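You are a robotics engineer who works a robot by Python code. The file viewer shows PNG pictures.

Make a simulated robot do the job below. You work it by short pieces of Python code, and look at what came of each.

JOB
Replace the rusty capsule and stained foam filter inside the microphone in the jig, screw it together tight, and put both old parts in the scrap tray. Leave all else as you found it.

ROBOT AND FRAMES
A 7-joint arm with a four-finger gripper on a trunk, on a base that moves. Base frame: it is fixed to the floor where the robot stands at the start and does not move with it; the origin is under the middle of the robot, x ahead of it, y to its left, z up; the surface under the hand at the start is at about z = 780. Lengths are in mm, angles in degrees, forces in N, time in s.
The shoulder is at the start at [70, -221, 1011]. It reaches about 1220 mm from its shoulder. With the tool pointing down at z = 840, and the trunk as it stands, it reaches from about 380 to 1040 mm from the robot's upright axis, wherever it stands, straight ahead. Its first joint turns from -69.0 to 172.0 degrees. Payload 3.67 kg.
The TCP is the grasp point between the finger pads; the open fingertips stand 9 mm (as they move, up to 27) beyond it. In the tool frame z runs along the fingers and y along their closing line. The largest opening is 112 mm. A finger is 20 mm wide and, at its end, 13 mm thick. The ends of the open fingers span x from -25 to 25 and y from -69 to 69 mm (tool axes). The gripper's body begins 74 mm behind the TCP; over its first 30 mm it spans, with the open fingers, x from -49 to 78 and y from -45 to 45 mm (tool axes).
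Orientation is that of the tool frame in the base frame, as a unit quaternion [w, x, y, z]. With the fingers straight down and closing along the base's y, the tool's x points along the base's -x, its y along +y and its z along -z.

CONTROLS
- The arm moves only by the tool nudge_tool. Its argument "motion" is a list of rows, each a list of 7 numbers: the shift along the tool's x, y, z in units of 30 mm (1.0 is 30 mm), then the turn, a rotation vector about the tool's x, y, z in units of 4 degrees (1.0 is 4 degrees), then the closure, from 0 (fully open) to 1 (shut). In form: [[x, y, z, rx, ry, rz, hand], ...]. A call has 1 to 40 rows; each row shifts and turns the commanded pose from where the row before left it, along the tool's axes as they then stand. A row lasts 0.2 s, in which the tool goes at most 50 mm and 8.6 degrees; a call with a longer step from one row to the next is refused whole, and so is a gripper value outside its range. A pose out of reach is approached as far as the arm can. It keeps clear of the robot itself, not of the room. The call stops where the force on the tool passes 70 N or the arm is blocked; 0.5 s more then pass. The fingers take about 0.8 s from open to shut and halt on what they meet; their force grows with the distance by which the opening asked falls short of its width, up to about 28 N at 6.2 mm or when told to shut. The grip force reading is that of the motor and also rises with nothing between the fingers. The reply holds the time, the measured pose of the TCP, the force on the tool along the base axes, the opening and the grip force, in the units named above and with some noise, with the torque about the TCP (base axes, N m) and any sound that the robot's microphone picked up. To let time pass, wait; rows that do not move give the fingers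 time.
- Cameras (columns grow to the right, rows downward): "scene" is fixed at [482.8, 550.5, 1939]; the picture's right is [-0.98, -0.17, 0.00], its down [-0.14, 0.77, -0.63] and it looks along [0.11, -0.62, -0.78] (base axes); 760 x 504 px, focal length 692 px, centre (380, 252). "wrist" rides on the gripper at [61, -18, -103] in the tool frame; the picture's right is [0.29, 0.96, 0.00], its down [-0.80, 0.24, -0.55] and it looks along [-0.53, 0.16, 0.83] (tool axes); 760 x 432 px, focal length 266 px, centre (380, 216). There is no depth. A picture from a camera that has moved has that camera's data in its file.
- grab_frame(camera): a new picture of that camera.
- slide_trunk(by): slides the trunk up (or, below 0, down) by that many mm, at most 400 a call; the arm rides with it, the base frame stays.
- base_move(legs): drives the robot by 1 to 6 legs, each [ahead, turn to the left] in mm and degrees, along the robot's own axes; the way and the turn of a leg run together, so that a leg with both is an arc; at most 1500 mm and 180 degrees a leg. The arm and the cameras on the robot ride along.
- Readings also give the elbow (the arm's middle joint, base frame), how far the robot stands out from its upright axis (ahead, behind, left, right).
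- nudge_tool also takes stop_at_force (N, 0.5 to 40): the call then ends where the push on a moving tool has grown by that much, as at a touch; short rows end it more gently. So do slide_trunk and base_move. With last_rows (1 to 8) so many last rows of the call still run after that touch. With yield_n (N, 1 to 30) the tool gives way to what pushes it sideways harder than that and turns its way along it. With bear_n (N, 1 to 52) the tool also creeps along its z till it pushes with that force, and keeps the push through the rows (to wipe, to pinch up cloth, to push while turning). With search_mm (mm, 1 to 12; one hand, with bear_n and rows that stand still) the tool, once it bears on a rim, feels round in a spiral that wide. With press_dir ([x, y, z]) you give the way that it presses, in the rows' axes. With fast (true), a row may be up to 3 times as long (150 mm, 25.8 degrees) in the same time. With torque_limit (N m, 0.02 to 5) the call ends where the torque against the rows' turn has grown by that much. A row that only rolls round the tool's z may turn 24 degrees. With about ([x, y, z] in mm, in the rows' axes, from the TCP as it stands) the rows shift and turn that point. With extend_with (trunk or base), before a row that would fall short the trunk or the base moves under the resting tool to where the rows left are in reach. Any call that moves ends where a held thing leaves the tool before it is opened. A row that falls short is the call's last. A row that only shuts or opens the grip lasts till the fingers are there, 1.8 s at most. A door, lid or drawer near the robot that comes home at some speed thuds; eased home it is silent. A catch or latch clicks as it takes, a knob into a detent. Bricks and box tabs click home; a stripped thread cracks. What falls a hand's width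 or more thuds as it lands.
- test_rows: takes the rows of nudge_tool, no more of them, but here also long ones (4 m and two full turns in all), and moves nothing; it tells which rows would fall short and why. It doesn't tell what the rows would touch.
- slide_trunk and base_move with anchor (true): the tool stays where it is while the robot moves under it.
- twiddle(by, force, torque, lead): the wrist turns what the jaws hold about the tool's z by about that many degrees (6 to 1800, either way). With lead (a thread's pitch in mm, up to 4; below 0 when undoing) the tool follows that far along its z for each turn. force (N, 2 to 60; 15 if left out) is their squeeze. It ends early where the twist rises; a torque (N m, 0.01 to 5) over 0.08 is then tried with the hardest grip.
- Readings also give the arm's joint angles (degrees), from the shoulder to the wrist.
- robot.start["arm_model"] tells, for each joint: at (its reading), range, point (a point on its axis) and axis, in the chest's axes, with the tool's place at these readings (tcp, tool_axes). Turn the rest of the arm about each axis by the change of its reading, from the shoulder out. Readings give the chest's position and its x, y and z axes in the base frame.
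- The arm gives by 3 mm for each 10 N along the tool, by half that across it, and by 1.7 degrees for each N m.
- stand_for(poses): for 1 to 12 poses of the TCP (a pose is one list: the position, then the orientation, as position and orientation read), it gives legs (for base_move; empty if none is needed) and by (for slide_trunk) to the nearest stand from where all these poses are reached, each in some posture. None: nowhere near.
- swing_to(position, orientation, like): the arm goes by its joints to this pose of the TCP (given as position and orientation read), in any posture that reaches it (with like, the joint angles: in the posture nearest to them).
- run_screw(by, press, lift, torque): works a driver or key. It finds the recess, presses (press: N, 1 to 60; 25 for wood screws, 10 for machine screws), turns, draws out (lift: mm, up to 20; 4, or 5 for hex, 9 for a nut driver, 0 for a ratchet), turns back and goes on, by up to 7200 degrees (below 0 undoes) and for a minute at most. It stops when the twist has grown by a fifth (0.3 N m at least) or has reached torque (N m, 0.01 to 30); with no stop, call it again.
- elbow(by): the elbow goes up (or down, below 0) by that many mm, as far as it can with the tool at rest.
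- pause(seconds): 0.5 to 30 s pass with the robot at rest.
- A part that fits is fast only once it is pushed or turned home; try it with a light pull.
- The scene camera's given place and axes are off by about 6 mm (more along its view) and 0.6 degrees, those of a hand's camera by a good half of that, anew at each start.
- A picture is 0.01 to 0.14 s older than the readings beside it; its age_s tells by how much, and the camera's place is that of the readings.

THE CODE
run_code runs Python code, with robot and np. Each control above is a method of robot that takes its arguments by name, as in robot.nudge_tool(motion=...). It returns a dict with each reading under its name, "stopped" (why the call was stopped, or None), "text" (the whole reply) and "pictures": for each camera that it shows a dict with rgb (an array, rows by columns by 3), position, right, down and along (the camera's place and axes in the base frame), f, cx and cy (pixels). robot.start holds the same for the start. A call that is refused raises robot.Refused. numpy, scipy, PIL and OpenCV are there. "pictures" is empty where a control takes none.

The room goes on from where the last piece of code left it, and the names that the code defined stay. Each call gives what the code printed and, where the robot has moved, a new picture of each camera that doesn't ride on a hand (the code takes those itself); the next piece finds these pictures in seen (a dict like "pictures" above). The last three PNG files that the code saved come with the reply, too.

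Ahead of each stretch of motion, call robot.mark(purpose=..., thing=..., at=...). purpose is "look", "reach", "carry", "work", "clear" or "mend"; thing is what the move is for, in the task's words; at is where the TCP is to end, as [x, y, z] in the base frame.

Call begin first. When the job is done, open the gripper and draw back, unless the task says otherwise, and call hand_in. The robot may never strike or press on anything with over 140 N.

Request:
begin()

```text
The code runs in /workdir/runs/start0.
t: 0.0
position: [427.8, -596.5, 1132.2]
orientation: [0.0, 0.0, 1.0, 0.0]
ft_force: [0.8, -0.6, -0.5]
ft_torque: [-0.01, 0.04, -0.01]
width: 112.0
grasp_force: 0.2
joint angles: [169.6, -4.0, -54.3, 112.0, 11.9, -65.6, -58.7]
elbow: [187.5, -214.1, 1520.3]
trunk travel left (down, up): [-459.0, 381.0]
robot x, y, heading: [-2.0, -4.0, -0.0]
stands out: [490.0, 280.0, 300.0, 675.0]
chest position: [0.7, -0.1, 1011.9]
chest axes: [[1.0, 0.0, -0.0001], [0.0, 1.0, 0.0004], [0.0001, -0.0004, 1.0]]
at 0 s; pictures: scene
```

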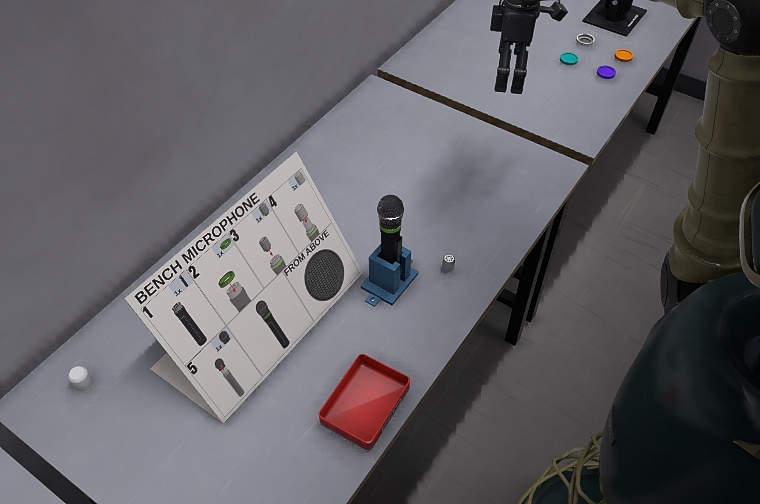

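```python
from PIL import Image
import json
print({k:v for k,v in robot.start.items() if k not in('pictures','text')})
s=robot.grab_frame(camera='scene'); w=robot.grab_frame(camera='wrist')
S=s['pictures']['scene'];W=w['pictures']['wrist']
print({k:v for k,v in S.items() if k!='rgb'});print({k:v for k,v in W.items() if k!='rgb'})
def crop(p,box,k,name):
    im=Image.fromarray(p['rgb'] if isinstance(p,dict) else p).crop(box); im.resize((im.width*k,im.height*k),Image.LANCZOS).save(name)
crop(S,(110,140,380,430),4,'a.png');crop(S,(340,170,480,320),7,'b.png');crop(W,(0,0,760,432),2,'c.png')
```

```text
{'stopped': None, 't': 0.0, 'position': [427.8, -596.5, 1132.2], 'orientation': [0.0, 0.0, 1.0, 0.0], 'ft_force': [0.8, -0.6, -0.5], 'ft_torque': [-0.01, 0.04, -0.01], 'width': 112.0, 'grasp_force': 0.2, 'joint angles': [169.6, -4.0, -54.3, 112.0, 11.9, -65.6, -58.7], 'elbow': [187.5, -214.1, 1520.3], 'trunk travel left (down, up)': [-459.0, 381.0], 'robot x, y, heading': [-2.0, -4.0, -0.0], 'stands out': [490.0, 280.0, 300.0, 675.0], 'chest position': [0.7, -0.1, 1011.9], 'chest axes': [[1.0, 0.0, -0.0001], [0.0, 1.0, 0.0004], [0.0001, -0.0004, 1.0]], 'arm_model': {'at': [169.6, -4.04, -54.34, 111.97, 11.91, -65.61, -58.65], 'range': [[-66.0, 170.0], [-23.0, 147.0], [-147.0, 147.0], [2.0, 144.0], [-164.0, 164.0], [-115.0, 115.0], [-172.0, 172.0]], 'point': [[69.9, -135.8, 0.1], [69.9, -221.1, 0.2], [98.0, -210.0, 153.2], [184.9, -213.9, 508.6], [271.8, -342.1, 477.9], [426.5, -596.1, 343.4], [426.5, -596.1, 288.4]], 'axis': [[0.0, -1.0, 0.0004], [0.9836, -0.0001, -0.1805], [0.18, 0.0708, 0.9811], [0.7918, 0.5814, -0.1872], [0.474, -0.7782, -0.4121], [-0.8542, -0.5199, -0.0008], [0.0012, -0.0004, -1.0]], 'slides': [False, False, False, False, False, False, False], 'tcp': [426.7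, -596.2, 121.9], 'tool_axes': [[-1.0, 0.0004, -0.0012], [0.0004, 1.0, -0.0004], [0.0012, -0.0004, -1.0]]}}
{'position': array([ 482.8,  550.5, 1939. ]), 'right': array([-0.9846, -0.175 ,  0.    ]), 'down': array([-0.1363,  0.7664, -0.6277]), 'along': array([ 0.1099, -0.618 , -0.7785]), 'f': 692.4, 'cx': 380.0, 'cy': 252.0, 'age_s': 0.077}
{'position': array([ 365.5, -615.7, 1234.2]), 'right': array([-2.878e-01,  9.577e-01, -2.000e-04]), 'down': array([0.7973, 0.2396, 0.5539]), 'along': array([ 0.5305,  0.1592, -0.8326]), 'f': 265.9, 'cx': 380.0, 'cy': 216.0, 'age_s': 0.036}
at 0 s; pictures: a.png, b.png, c.png
```

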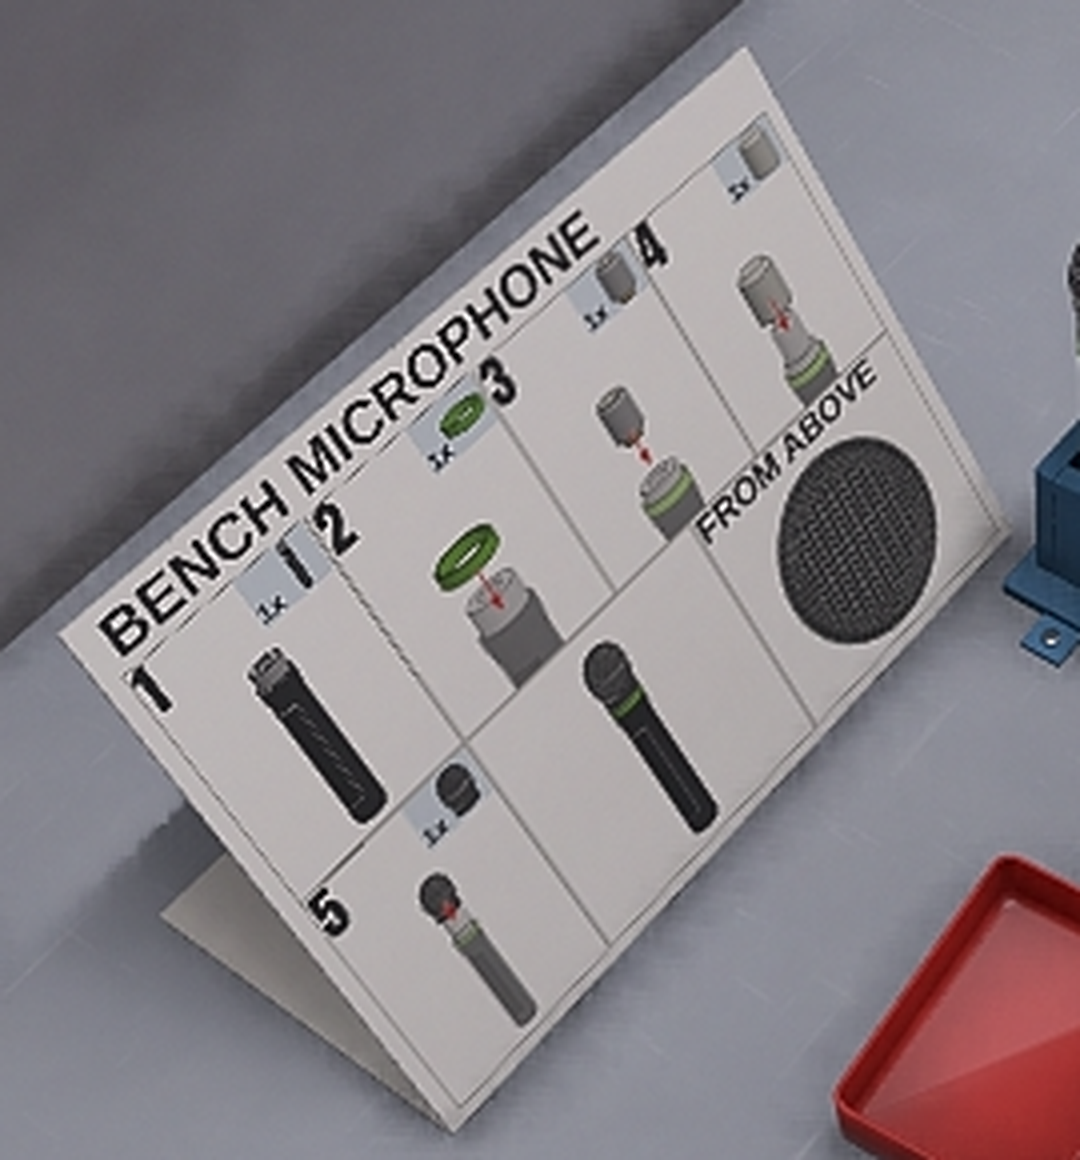

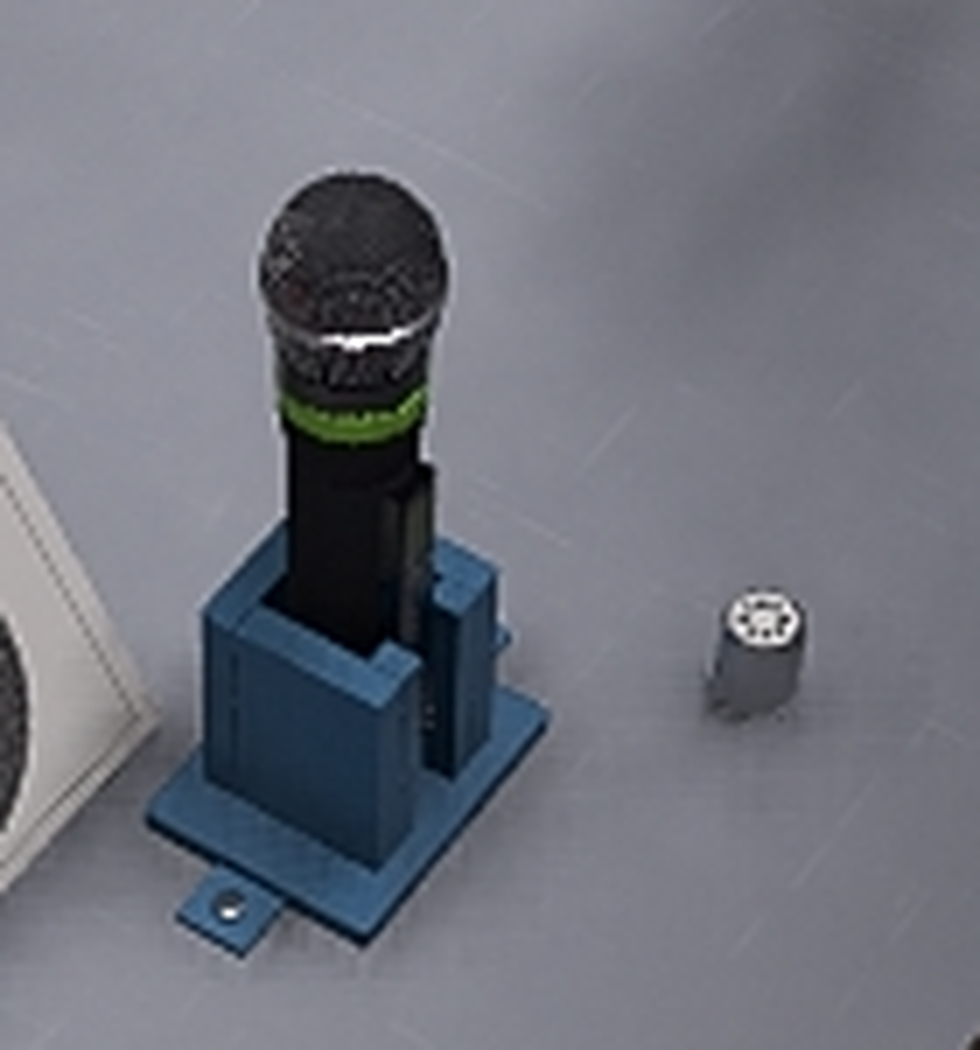

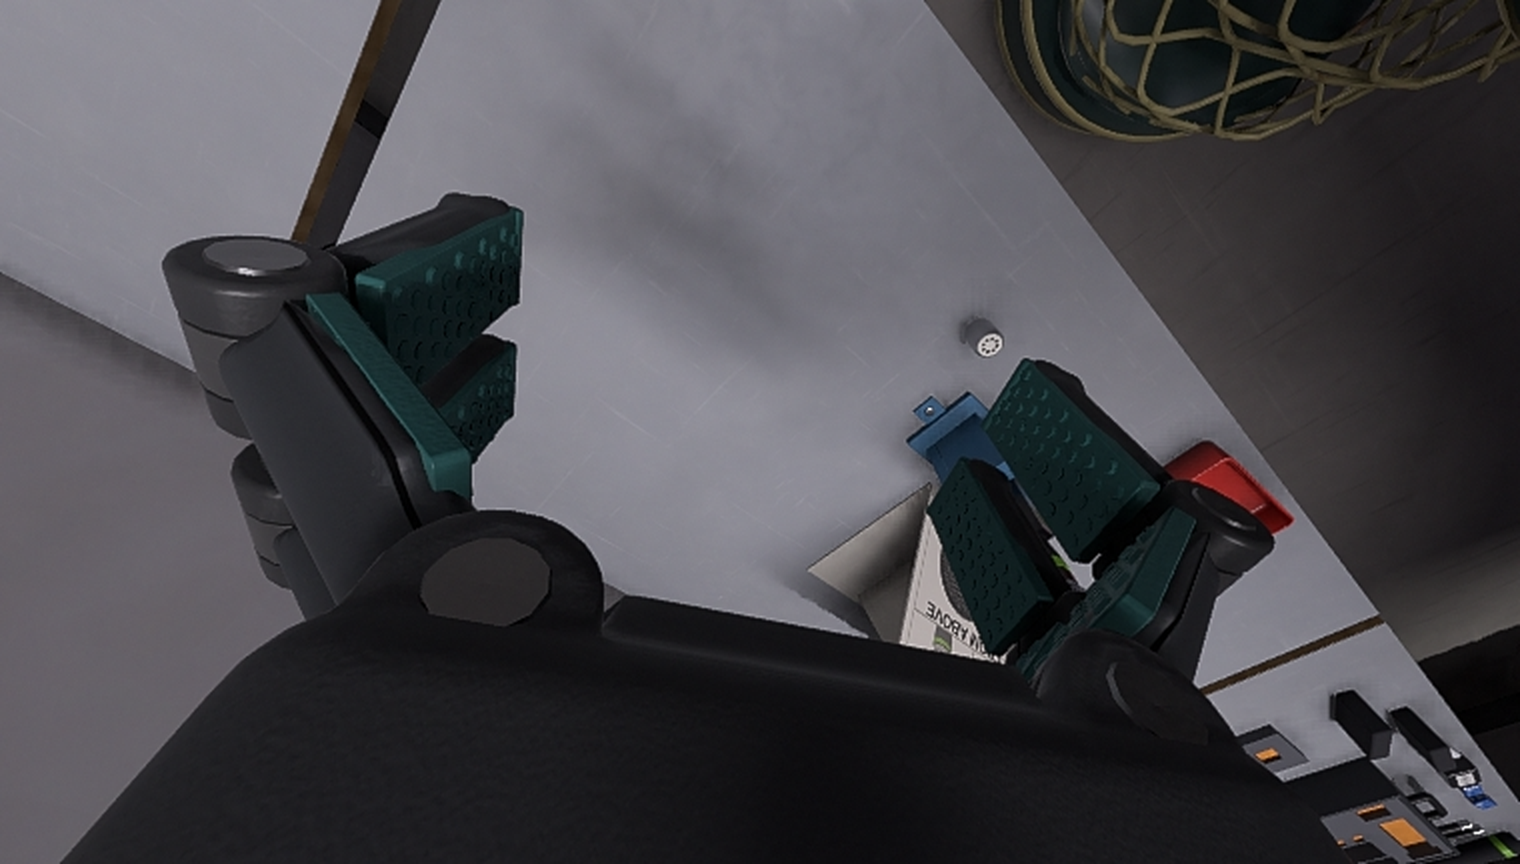

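```python
import cv2
def avg(cam,n=8):
    ps=[robot.grab_frame(camera=cam)['pictures'][cam] for _ in range(n)]
    p=dict(ps[-1]); p['rgb']=np.clip(np.mean([q['rgb'].astype(float) for q in ps],0)+.5,0,255).astype(np.uint8); return p
def ray(p,u,v):
    d=np.array(p['along'])+np.array(p['right'])*(u-p['cx'])/p['f']+np.array(p['down'])*(v-p['cy'])/p['f']; return np.array(p['position'],float),d/np.linalg.norm(d)
def onz(p,u,v,z):
    o,d=ray(p,u,v); return o+d*(z-o[2])/d[2]
def proj(p,X):
    d=np.array(X,float)-p['position']; z=d@p['along']; return np.stack([p['cx']+p['f']*(d@p['right'])/z,p['cy']+p['f']*(d@p['down'])/z],-1)
def tri(*obs):
    A=np.zeros((3,3));b=np.zeros(3)
    for p,u,v in obs:
        o,d=ray(p,u,v);M=np.eye(3)-np.outer(d,d);A+=M;b+=M@o
    X=np.linalg.solve(A,b); return X,[np.round(proj(p,X)-[u,v],1) for p,u,v in obs]
np.set_printoptions(precision=1,suppress=True)
S0=avg('scene',12);W0=avg('wrist',8)
print('cap top',tri((S0,340+765/7,170+620/7),(W0,989/2,345/2)))
print('jig corner',tri((S0,340+549/7,170+715/7),(W0,969/2,393/2)))
for n,uv in dict(capbase=(448,269),foam=(81,383),tray=(364,402),t1=(362,354),t2=(410,378),t3=(371,449),t4=(319,416),card1=(362,273),card2=(223,422),card3=(151,368),tc=(588,165),te=(350,500)).items(): print(n,onz(S0,*uv,780))
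src=np.float32([[110+58/4,140+635/4],[110+746/4,140+46/4],[110+1015/4,140+532/4],[110+455/4,140+1133/4]])-.5
H=cv2.getPerspectiveTransform(src,np.float32([[0,0],[1400,0],[1400,990],[0,990]]))
Image.fromarray(cv2.warpPerspective(S0['rgb'],H,(1400,990),flags=cv2.INTER_CUBIC)).save('a.png')
crop(S0,(50,350,110,410),12,'b.png');crop(S0,(470,0,700,130),5,'c.png')
```

```text
cap top (array([ 496.9, -363.7,  797.1]), [array([0.2, 0.2]), array([-0.2,  0.3])])
jig corner (array([ 557.7, -339.1,  767.9]), [array([0.2, 0.1]), array([-0.2,  0.2])])
capbase [ 497.2 -349.3  780. ]
foam [1140.7   37.1  780. ]
tray [613.5 -17.2 780. ]
t1 [ 636.4 -115.6  780. ]
t2 [537.9 -80.6 780. ]
t3 [584.4  68.9 780. ]
t4 [688.3  24.2 780. ]
card1 [ 673.7 -307.2  780. ]
card2 [855.2  65.6 780. ]
card3 [1024.1  -15.7  780. ]
tc [ 203.2 -719.9  780. ]
te [602.6 162.5 780. ]
at 0 s; pictures: a.png, b.png, c.png
```

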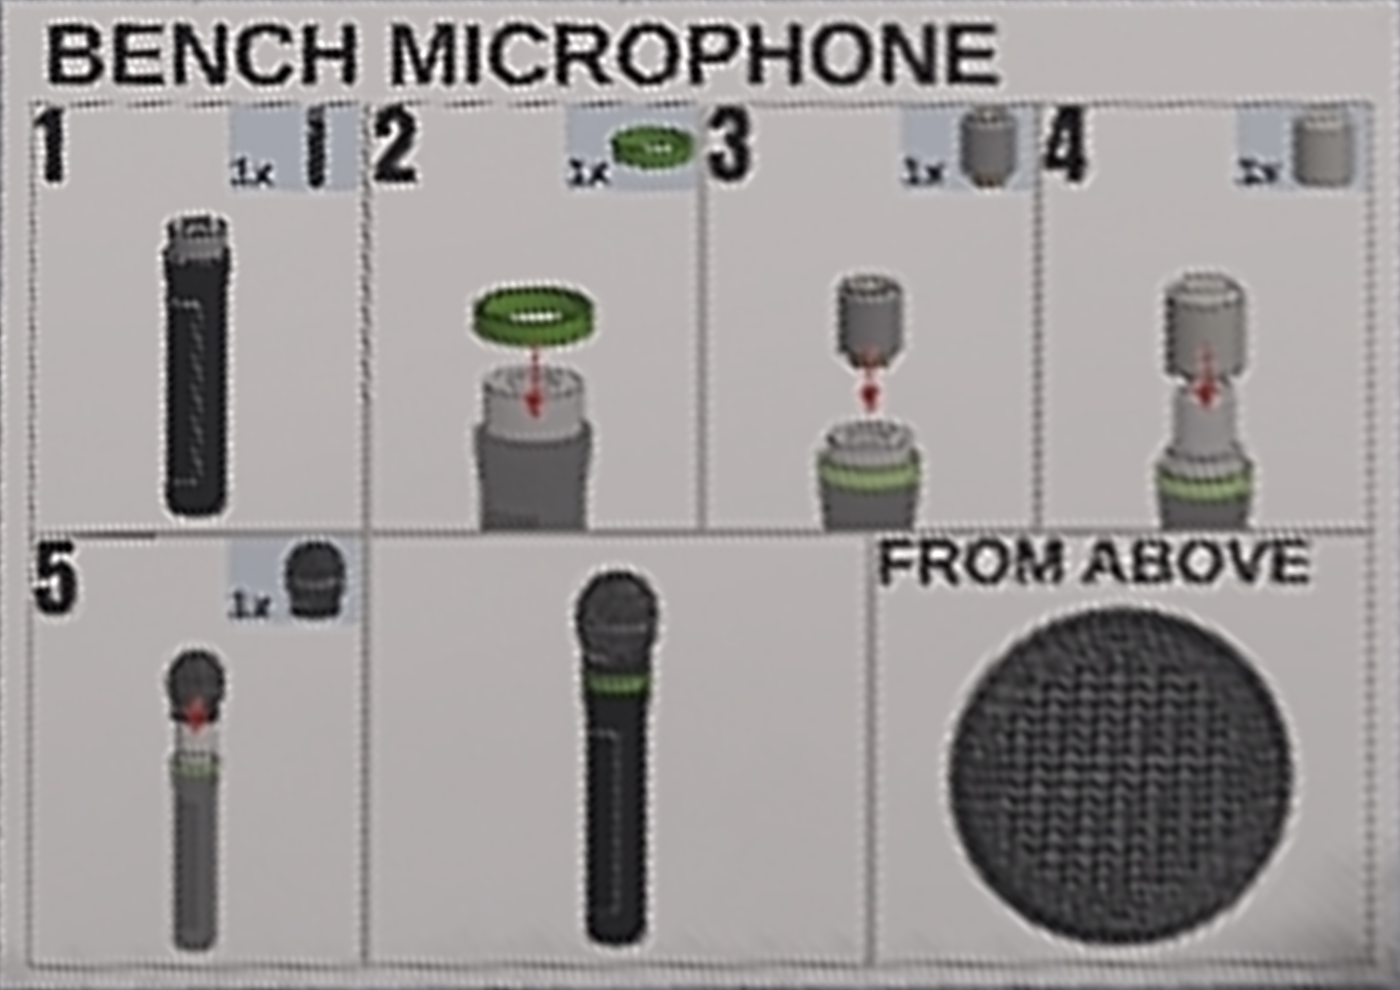

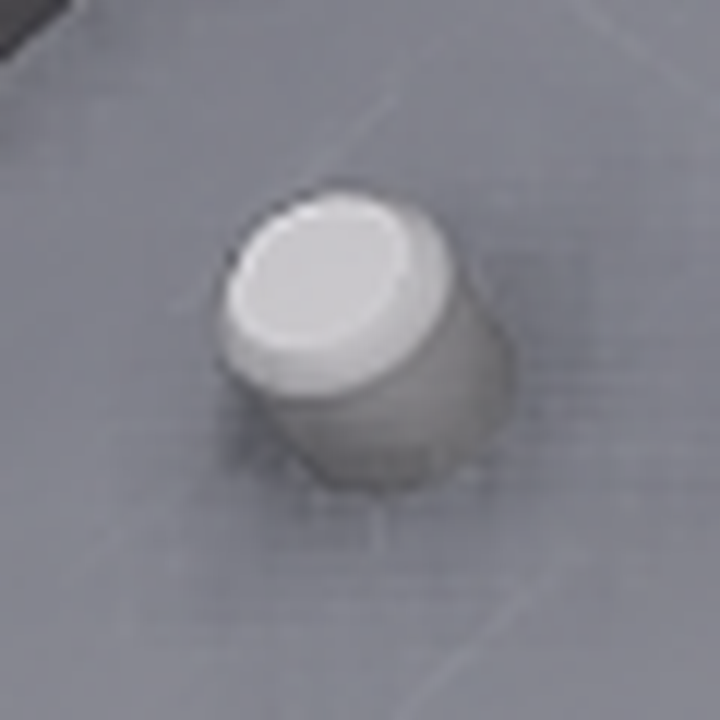

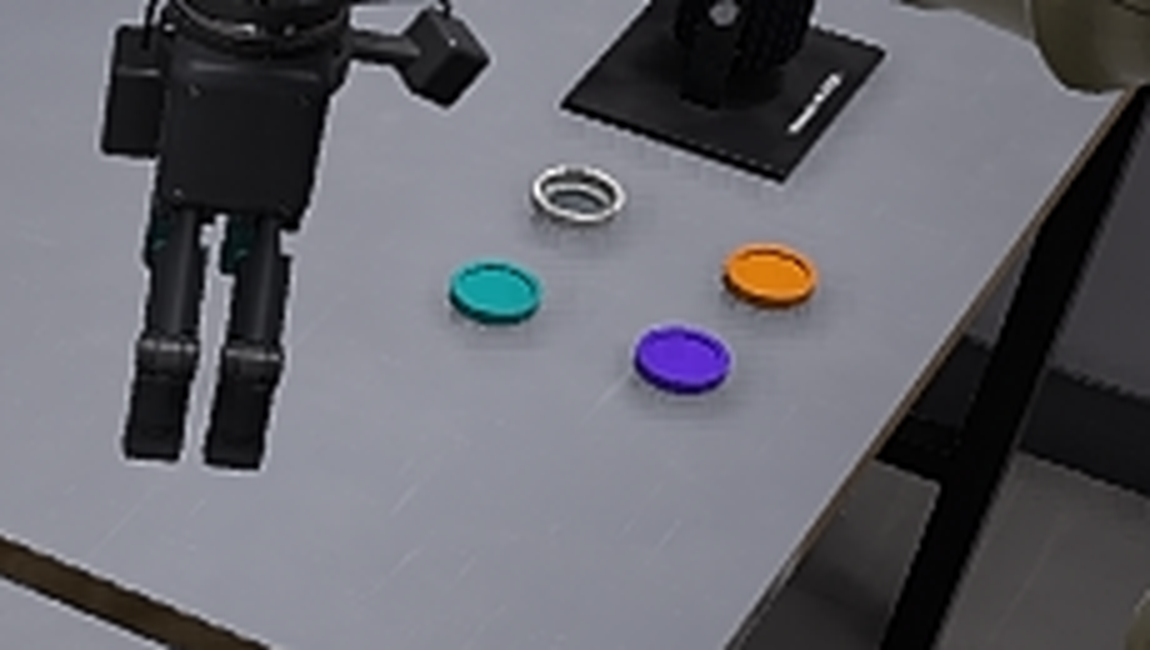

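```python
from scipy.spatial.transform import Rotation as Rot
def Rq(q): return Rot.from_quat([q[1],q[2],q[3],q[0]])
def qR(R): x=R.as_quat(); return [float(x[3]),float(x[0]),float(x[1]),float(x[2])]
RD=Rq([0,0,1,0])
def down(yaw): return Rot.from_euler('z',yaw,degrees=True)*RD
def yaw_of(R): m=(R*RD.inv()).as_matrix(); return np.degrees(np.arctan2(m[1,0]-m[0,1],m[0,0]+m[1,1]))
for z in (768,776,786):
    c=(onz(S0,361.3,287,z)+onz(S0,418.4,272.2,z))/2
    o,d=ray(S0,390.6,208.3); t=((c-o)[:2]@d[:2])/(d[:2]@d[:2]); print(z,c,'ball',o+t*d,'dia',27*t/692)
print('screw',onz(W0,929/2,410/2,768),onz(S0,372.7,299.6,768))
print('card corner',tri((S0,110+1015/4,140+532/4),(W0,931/2,484/2)))
for z in (762,780): print('edge',z,[onz(W0,*uv,z)@[.911,-.412,0] for uv in((924/2,0),(1380/2,617/2))],[onz(S0,*uv,z)@[.911,-.412,0] for uv in((588,165),(349,500))])
for yaw in (0,-24,-60,60):
  for P in ([585,-315,960],[497,-364,800],[615,-25,820],[1148,30,800]):
    r=robot.stand_for(poses=[P+qR(down(yaw))]); print(yaw,P,r['text'][:200])
crop(W0,(390,140,660,350),5,'a.png');crop(S0,(480,250,760,504),4,'b.png')
```

```text
768 [ 614.2 -309.5  768. ] ball [ 615.7 -309.2  989.5] dia 50.24548689951745
776 [ 613.3 -303.6  776. ] ball [ 614.8 -303.4  996. ] dia 49.90222140404679
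786 [ 612.1 -296.3  786. ] ball [ 613.7 -296.  1004.1] dia 49.473139534708466
screw [ 586.8 -368.5  768. ] [ 640.9 -252.5  768. ]
card corner (array([ 674.2, -320. ,  765.1]), [array([-0.7, -0.5]), array([ 0.5, -0.7])])
edge 762 [np.float64(478.1502764188082), np.float64(491.0013703960336)] [np.float64(485.9252298652316), np.float64(487.6418581948258)]
edge 780 [np.float64(482.2858020953467), np.float64(494.64701955501573)] [np.float64(481.75173136261975), np.float64(483.44210709244095)]
0 [585, -315, 960] legs: []
by: 0.0
0 [497, -364, 800] legs: []
by: 0.0
0 [615, -25, 820] legs: []
by: 0.0
0 [1148, 30, 800] legs: [[0.0, 14.0], [309.2, 0.0], [0.0, -14.0]]
by: 0.0
-24 [585, -315, 960] legs: []
by: 0.0
-24 [497, -364, 800] legs: []
by: 0.0
-24 [615, -25, 820] legs: []
by: 0.0
-24 [1148, 30, 800] legs: [[0.0, 14.0], [309.2, 0.0], [0.0, -14.0]]
by: 0.0
-60 [585, -315, 960] legs: []
by: 0.0
-60 [497, -364, 800] legs: []
by: 0.0
-60 [615, -25, 820] legs: []
by: 0.0
-60 [1148, 30, 800] legs: [[0.0, 14.0], [309.2, 0.0], [0.0, -14.0]]
by: 0.0
60 [585, -315, 960] legs: []
by: 0.0
60 [497, -364, 800] legs: []
by: 0.0
60 [615, -25, 820] legs: []
by: 0.0
60 [1148, 30, 800] legs: [[0.0, 14.0], [309.2, 0.0], [0.0, -14.0]]
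by: 0.0
at 0 s; pictures: scene, a.png, b.png
```

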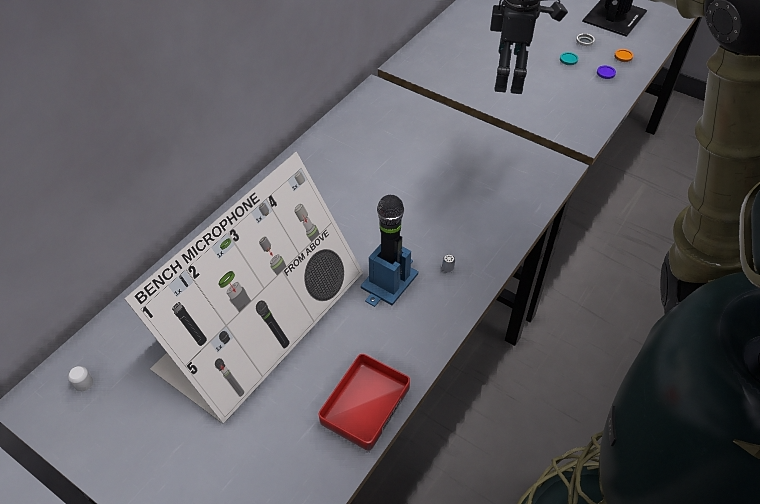

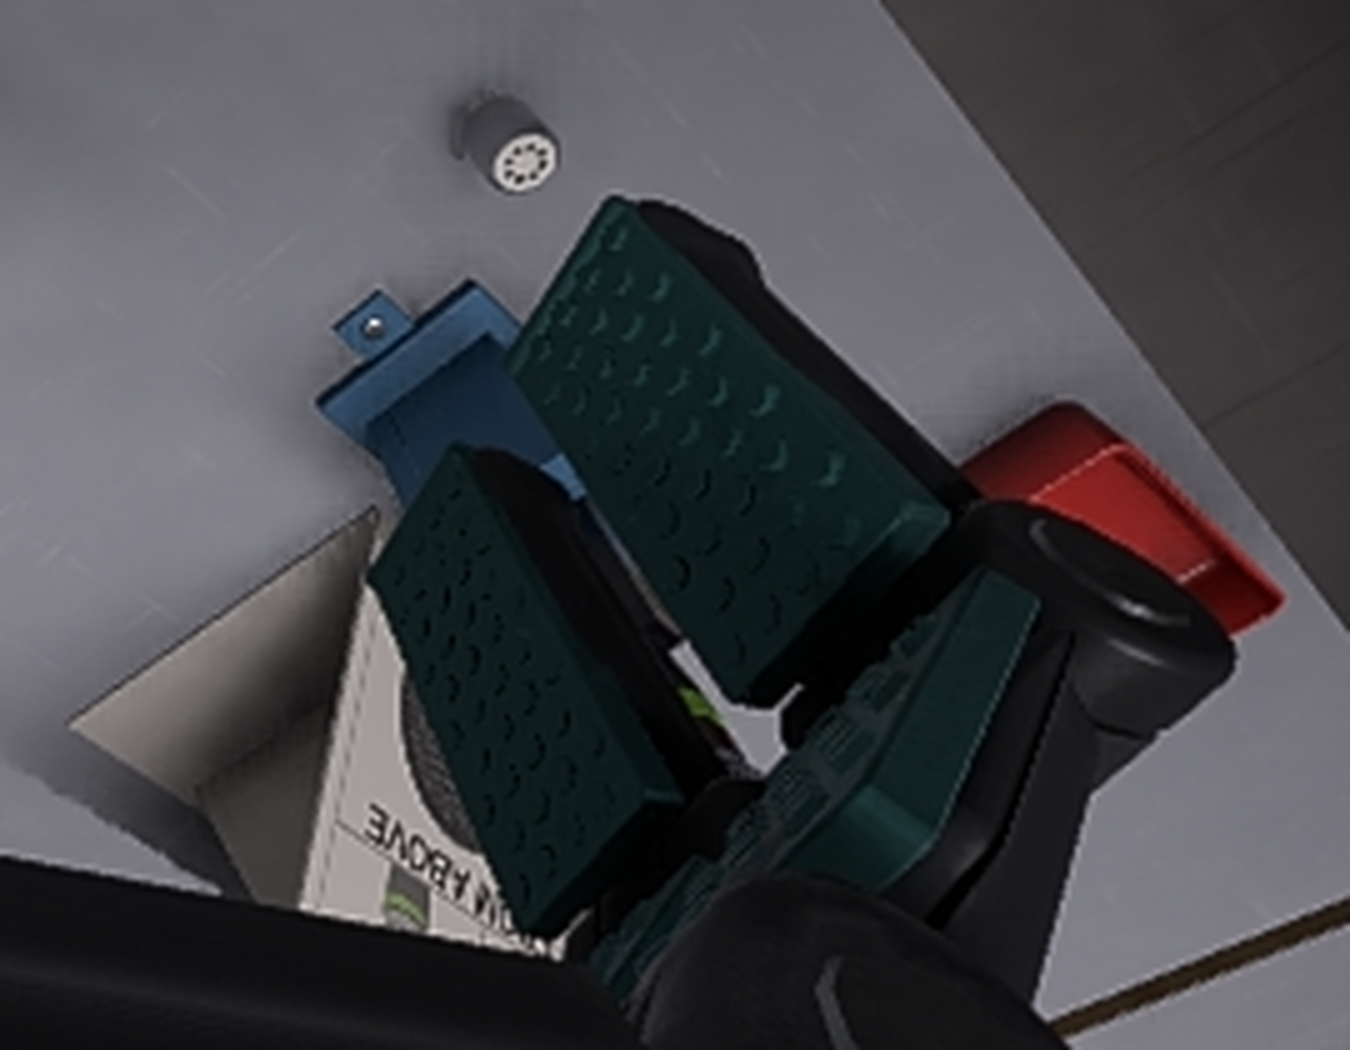

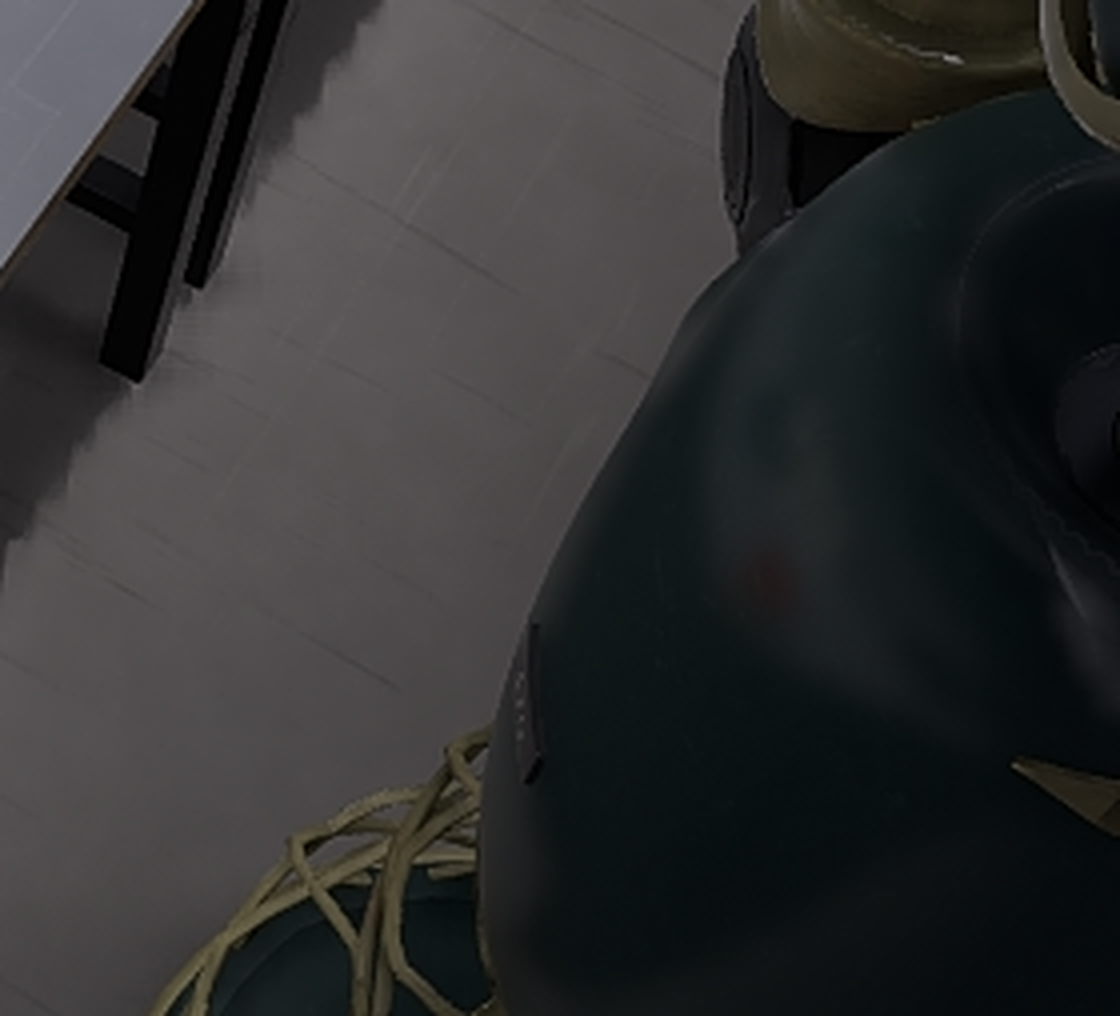

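```python
print(w.keys()); print(w['text'])
print([robot.grab_frame(camera='wrist')['pictures']['wrist']['position'] for _ in range(4)])
b=onz(W0,390+70/5,140+725/5,764); print('card back',b, onz(S0,223.7,423,764),onz(S0,150,368.7,764))
for c,uv in (((b+[674,-320,764])/2,(296.5,151.5)),((onz(S0,223.7,423,764)+onz(S0,150,368.7,764))/2,(124.5,298.7))):
    o,d=ray(S0,*uv); t=((c-o)[:2]@d[:2])/(d[:2]@d[:2]); print('ridge',c,o+t*d)
class St: pass
st=St(); st.p=np.array(robot.start['position']); st.R=Rq(robot.start['orientation']); st.g=0.0; st.last=robot.start
def clo(w): return float(np.clip(1-w/112,0,1))
def rows_from(poses,p=None,R=None):
    p=st.p.copy() if p is None else np.array(p,float); R=st.R if R is None else R; rows=[]
    for P,Q,g in poses:
        rows.append([*map(float,R.inv().apply(np.array(P)-p)/30),*map(float,(R.inv()*Q).as_rotvec(degrees=True)/4),float(np.clip(g,0,1))]); p=np.array(P,float);R=Q
    return rows
def plan(pts,R1=None,g1=None,v=42,acc=14,rad=50,rspan=(0,1),gspan=(0,1),p0=None,R0=None,g0=None,wmax=8):
    p0=st.p if p0 is None else np.array(p0,float);R0=st.R if R0 is None else R0; g0=st.g if g0 is None else g0
    R1=R0 if R1 is None else R1; g1=g0 if g1 is None else g1
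    P=[p0]+[np.array(x,float) for x in pts]; D=[P[0]]
    for i in range(1,len(P)-1):
        a=P[i-1]-P[i];b=P[i+1]-P[i];la=np.linalg.norm(a);lb=np.linalg.norm(b); rr=rad[i-1] if hasattr(rad,'__len__') else rad
        A=P[i]+a/la*min(rr,la*(.5 if i>1 else .9));B=P[i]+b/lb*min(rr,lb*(.5 if i<len(P)-2 else .9))
        D+=[(1-t)**2*A+2*t*(1-t)*P[i]+t*t*B for t in np.linspace(0,1,20)]
    D.append(P[-1]);D=np.array(D);s=np.r_[0,np.cumsum(np.linalg.norm(np.diff(D,axis=0),axis=1))];L=max(s[-1],1e-6)
    rv=(R0.inv()*R1).as_rotvec(); ramp=max(1,v/acc)
    f=lambda u,sp: np.clip((u-sp[0])/(sp[1]-sp[0]),0,1)
    for n in range(1,200):
        k=np.arange(n)+.5; wv=np.minimum(1,np.minimum(k,n-k)/ramp)
        u=np.cumsum(wv)/wv.sum()
        if wv.sum()*v>=L and np.degrees(np.linalg.norm(rv))*np.diff(np.r_[0,f(u,rspan)]).max()<=wmax: break
    return [(np.array([np.interp(x*L,s,D[:,j]) for j in range(3)]),R0*Rot.from_rotvec(rv*f(x,rspan)),g0+(g1-g0)*f(x,gspan)) for x in u]
def rep(r):
    st.last=r; R=Rq(r['orientation'])
    print('t',r['t'],'p',r['position'],'yaw %.1f'%yaw_of(R),'z-ax',np.round(np.degrees(R.apply([0,0,1])[:2]),2).tolist(),'F',r['ft_force'],'T',r['ft_torque'],'w',r['width'],'gf',r['grasp_force'],'J',r['joint angles'],'stop',r['stopped'],{k:v for k,v in r.items() if k not in robot.start and k!='pictures'})
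def run(poses,**kw):
    r=robot.nudge_tool(motion=rows_from(poses),**kw); rep(r)
    st.p,st.R,st.g=np.array(poses[-1][0],float),poses[-1][1],poses[-1][2]
    if r['stopped'] or 'bear_n' in kw or 'yield_n' in kw: sync()
    return r
def sync(): st.p=np.array(st.last['position'],float); st.R=Rq(st.last['orientation'])
def go(pts,R1=None,g1=None,kw={},**a): return run(plan(pts,R1,g1,**a),**kw)
for yaw in (0,-24,-60,40):
    print(yaw,robot.test_rows(motion=rows_from(plan([[614,-310,1080],[614,-310,995]],down(yaw))))['text'])
```

```text
dict_keys(['stopped', 'text', 'taken', 'pictures'])
taken
[array([ 365.5, -615.7, 1234.2]), array([ 365.5, -615.7, 1234.2]), array([ 365.5, -615.7, 1234.2]), array([ 365.5, -615.7, 1234.2])]
card back [ 851.1 -405.6  764. ] [858.5  60.6 764. ] [1032.9  -21.8  764. ]
ridge [ 762.5 -362.8  764. ] [ 798.7 -350.1 1064.8]
ridge [945.7  19.4 764. ] [ 960.9   33.5 1093.2]
0 every row is in reach
-24 every row is in reach
-60 every row is in reach
40 every row is in reach
at 0 s; pictures: scene
```

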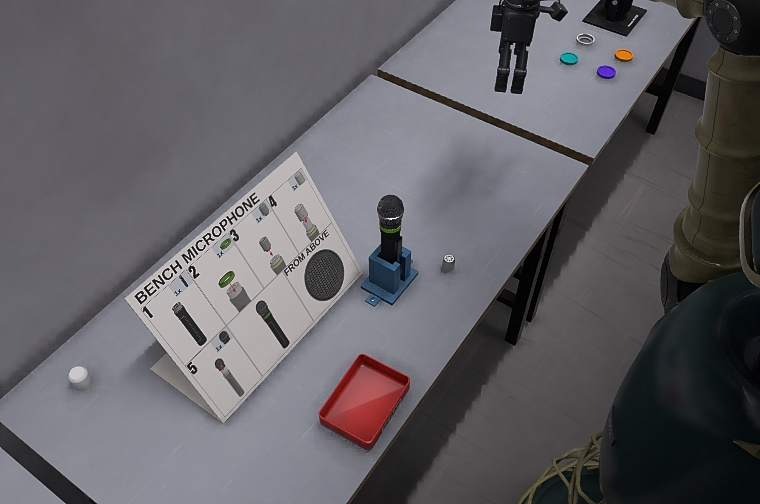

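```python
robot.mark(purpose='reach',thing='microphone grille',at=[614,-310,1060])
r=go([[600,-330,1085],[614,-310,1060]],down(-20),rad=80)
W1=avg('wrist');S1=avg('scene');crop(W1,(0,0,760,432),2,'a.png');print(r['text']);print({k:v for k,v in W1.items() if k!='rgb'})
```

```text
t 2.9 p [614.3, -306.7, 1060.6] yaw -19.9 z-ax [-0.23, 0.04] F [1.1, -0.1, 1.0] T [0.0, 0.01, 0.01] w 112.0 gf 0.1 J [164.8, -15.6, -22.8, 113.1, 23.0, -60.4, -11.3] stop None {"joints allow a turn about the tool's z of": [0.0, -180.0]}
t: 2.9
position: [614.3, -306.7, 1060.6]
orientation: [-0.002, 0.173, 0.985, 0.0]
ft_force: [1.1, -0.1, 1.0]
ft_torque: [0.0, 0.01, 0.01]
width: 112.0
grasp_force: 0.1
joint angles: [164.8, -15.6, -22.8, 113.1, 23.0, -60.4, -11.3]
elbow: [236.0, -96.4, 1489.6]
joints allow a turn about the tool's z of: [0.0, -180.0]
trunk travel left (down, up): [-459.0, 381.0]
robot x, y, heading: [-2.0, -4.0, -0.0]
stands out: [680.0, 280.0, 300.0, 388.0]
chest position: [0.6, 0.2, 1012.3]
chest axes: [[1.0, 0.0, 0.0], [0.0, 1.0, 0.0001], [0.0, -0.0001, 1.0]]
{'position': array([ 549.5, -304.3, 1161.5]), 'right': array([0.1, 1. , 0. ]), 'down': array([ 0.8, -0. ,  0.6]), 'along': array([ 0.6, -0. , -0.8]), 'f': 265.9, 'cx': 380.0, 'cy': 216.0, 'age_s': 0.05}
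at 3 s; pictures: scene, a.png
```

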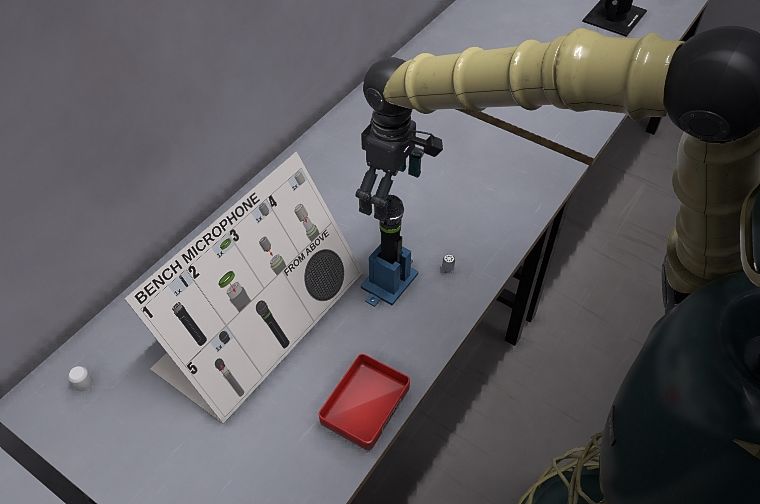

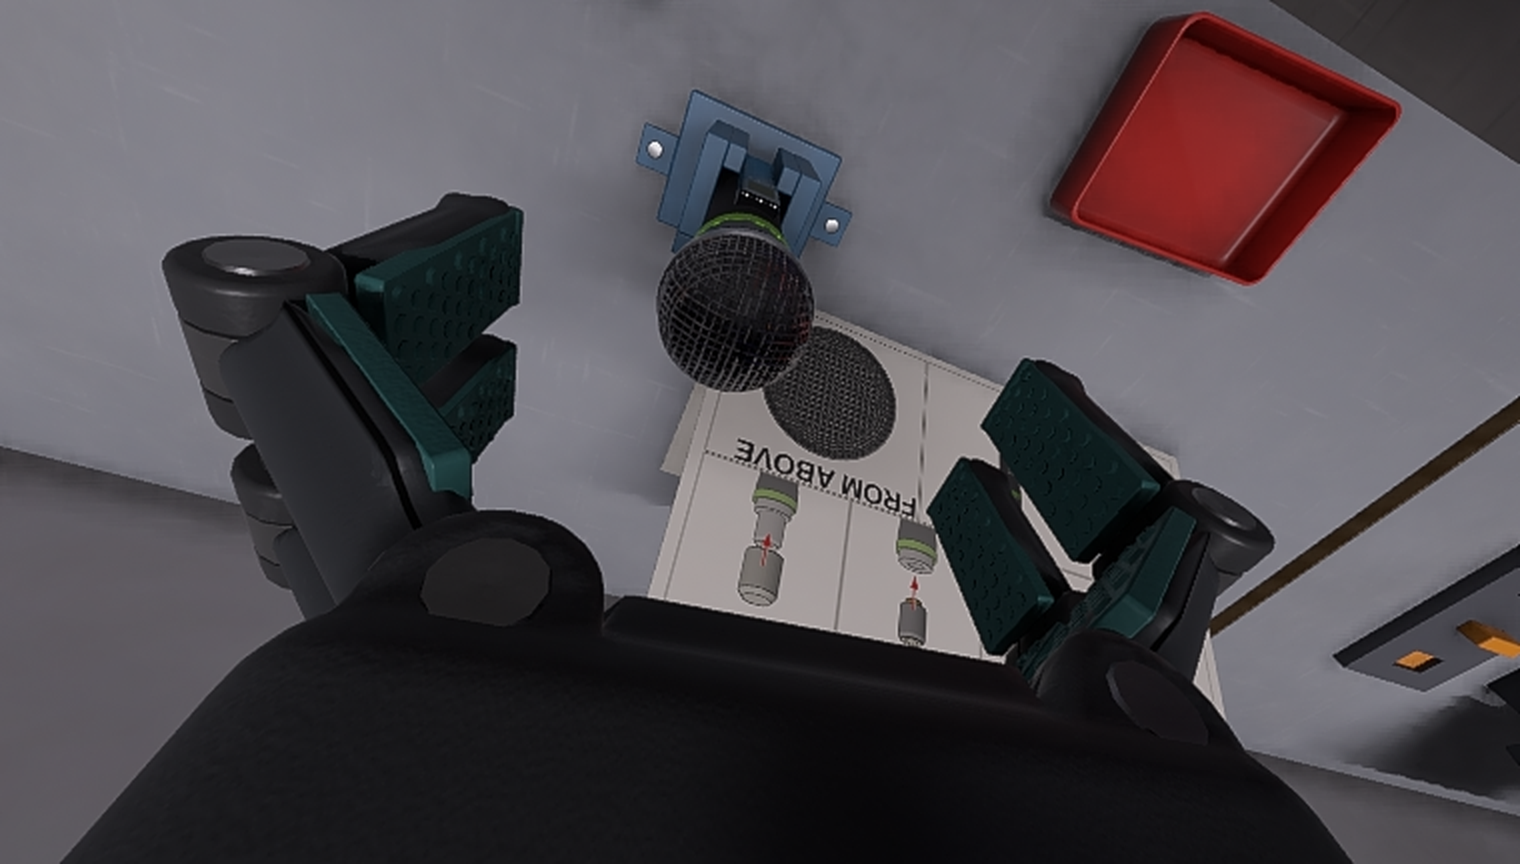

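```python
crop(W1,(305,35,435,205),7,'a.png')
im=Image.fromarray(W1['rgb']).crop((355,225,485,330)).rotate(180); im.resize((im.width*9,im.height*9),Image.LANCZOS).save('b.png')
print('screwA',tri((W0,390+372/5,140+326/5),(W1,655/2,149.5/2)))
print('corner',tri((W0,390+473/5,140+286/5),(W1,694/2,91/2)))
print('screwB',tri((S0,372.7,299.6),(W1,832/2,226/2)))
print('ball',tri((S0,390.6,208.3),(W1,735.5/2,312/2)))
for a in (6,-6):
    print(robot.test_rows(motion=[[0,0,0,0,0,a,0]]*8)['text'])
```

```text
screwA (array([ 583. , -373.5,  777.2]), [array([-0.1,  0. ]), array([ 0. , -0.1])])
corner (array([ 553.5, -344.7,  779.3]), [array([ 0.2, -0.2]), array([-0.2,  0.4])])
screwB (array([ 640.9, -257.4,  760.6]), [array([0.4, 0.2]), array([-0.1,  0.7])])
ball (array([ 617.1, -316.5,  981.6]), [array([-0.2, -0. ]), array([ 0.1, -0.4])])
would fall short: row 8 (row 8: the arm would meet the robot's body; short by 1.0 mm and 8.0 degrees; another posture of the arm reaches the last pose; with extend_with the robot looks for a place from which the rows are in reach)
would fall short: row 8 (row 8: joint 1, 7 at its end (1 is at the shoulder); short by 2.0 mm and 8.0 degrees; another posture of the arm reaches the last pose; with extend_with the robot looks for a place from which the rows are in reach)
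at 3 s; pictures: scene, a.png, b.png
```

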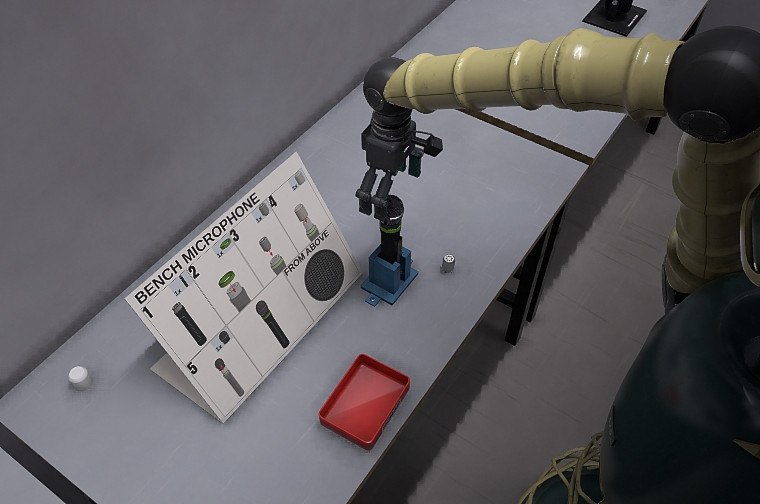

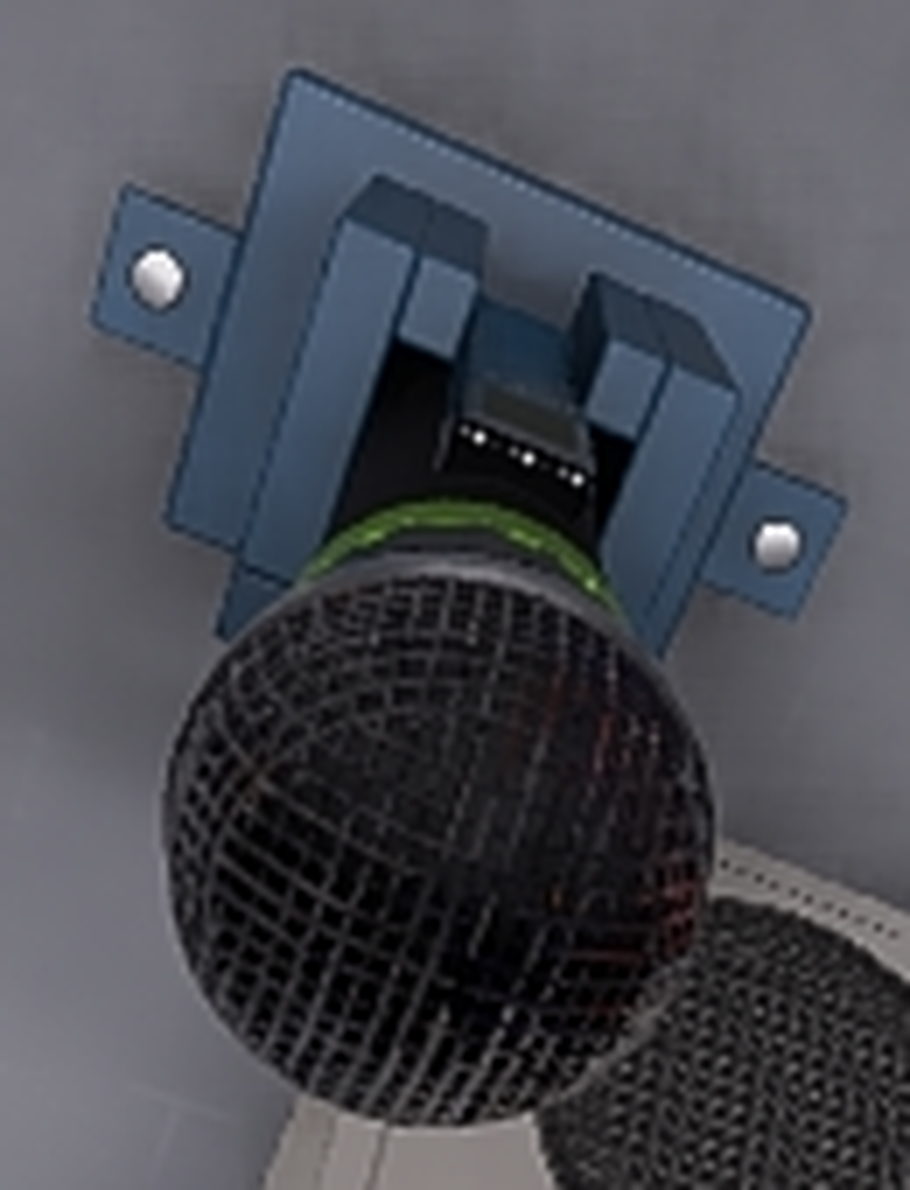

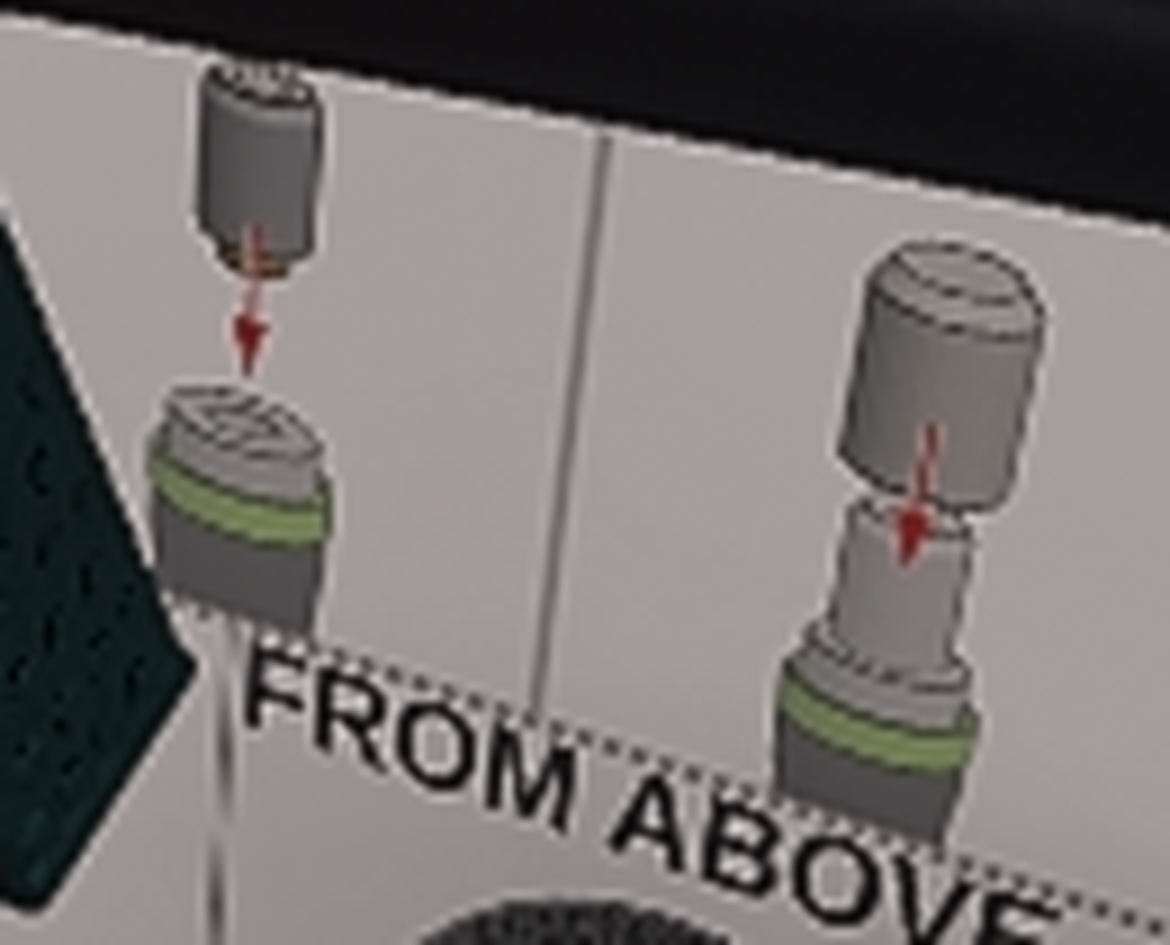

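```python
from scipy.optimize import least_squares
from scipy.ndimage import map_coordinates
r1=r
for Wx,rr in((W0,robot.start),(W1,r1)):
    R=Rq(rr['orientation']); print(R.inv().apply(Wx['position']-rr['position']),[np.round(R.inv().apply(Wx[k]),4).tolist() for k in('right','down','along')])
CT=dict(position=np.array([61,-18,-103.]),f=265.9,cx=380,cy=216,**{k:RD.inv().apply(W0[k]) for k in('right','down','along')})
def show(p,box,k,name,pts=(),gain=1,cam=None):
    im=Image.fromarray(p['rgb']).crop(box); a=np.array(im.resize((im.width*k,im.height*k),Image.BICUBIC)); a=(255*(a/255.)**(1/gain)).astype(np.uint8)
    for X in pts:
        u,v=proj(cam or p,X); cv2.circle(a,(int(round((u-box[0])*k-.5)),int(round((v-box[1])*k-.5))),2,(255,40,40),-1)
    Image.fromarray(a).save(name); return a
tips=[[x,y,9] for x in(25,5,-5,-25) for y in(-56,56)]
a=show(W1,(200,90,280,220),7,'a.png',tips,1.6,CT);b=show(W1,(450,160,550,290),7,'a.png',tips,1.6,CT);Image.fromarray(np.hstack([a,b])).save('a.png')
A=onz(W1,305+157/7,35+278/7,777);B=onz(W1,305+777/7,35+546/7,777);print(A,B,(A+B)/2,np.linalg.norm(A-B))
E=[(161,830),(716,830),(450,1129),(230,1030),(650,1030),(310,1097),(570,1097),(175,930),(702,930)]
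D=np.array([ray(W1,305+u/7,35+v/7)[1] for u,v in E]); n=np.linalg.lstsq(D,np.ones(len(D)),rcond=None)[0]; al=np.arccos(1/np.linalg.norm(n)); n/=np.linalg.norm(n)
for rad in (24,25,25.5,26): print(rad,W1['position']+n*rad/np.sin(al))
```

```text
[  62.3  -19.2 -102. ] [[0.2878, 0.9577, 0.0002], [-0.7973, 0.2396, -0.5539], [-0.5305, 0.1592, 0.8326]]
[  62.1  -19.9 -100.6] [[0.2898, 0.9571, 0.0005], [-0.7956, 0.2412, -0.5557], [-0.532, 0.1606, 0.8314]]
[ 583.2 -373.7  777. ] [ 636.3 -259.2  777. ] [ 609.7 -316.5  777. ] 126.18125546105159
24 [ 609.  -315.  1005.6]
25 [ 611.5 -315.4  999.1]
25.5 [ 612.7 -315.6  995.8]
26 [ 614.  -315.9  992.6]
at 3 s; pictures: a.png
```

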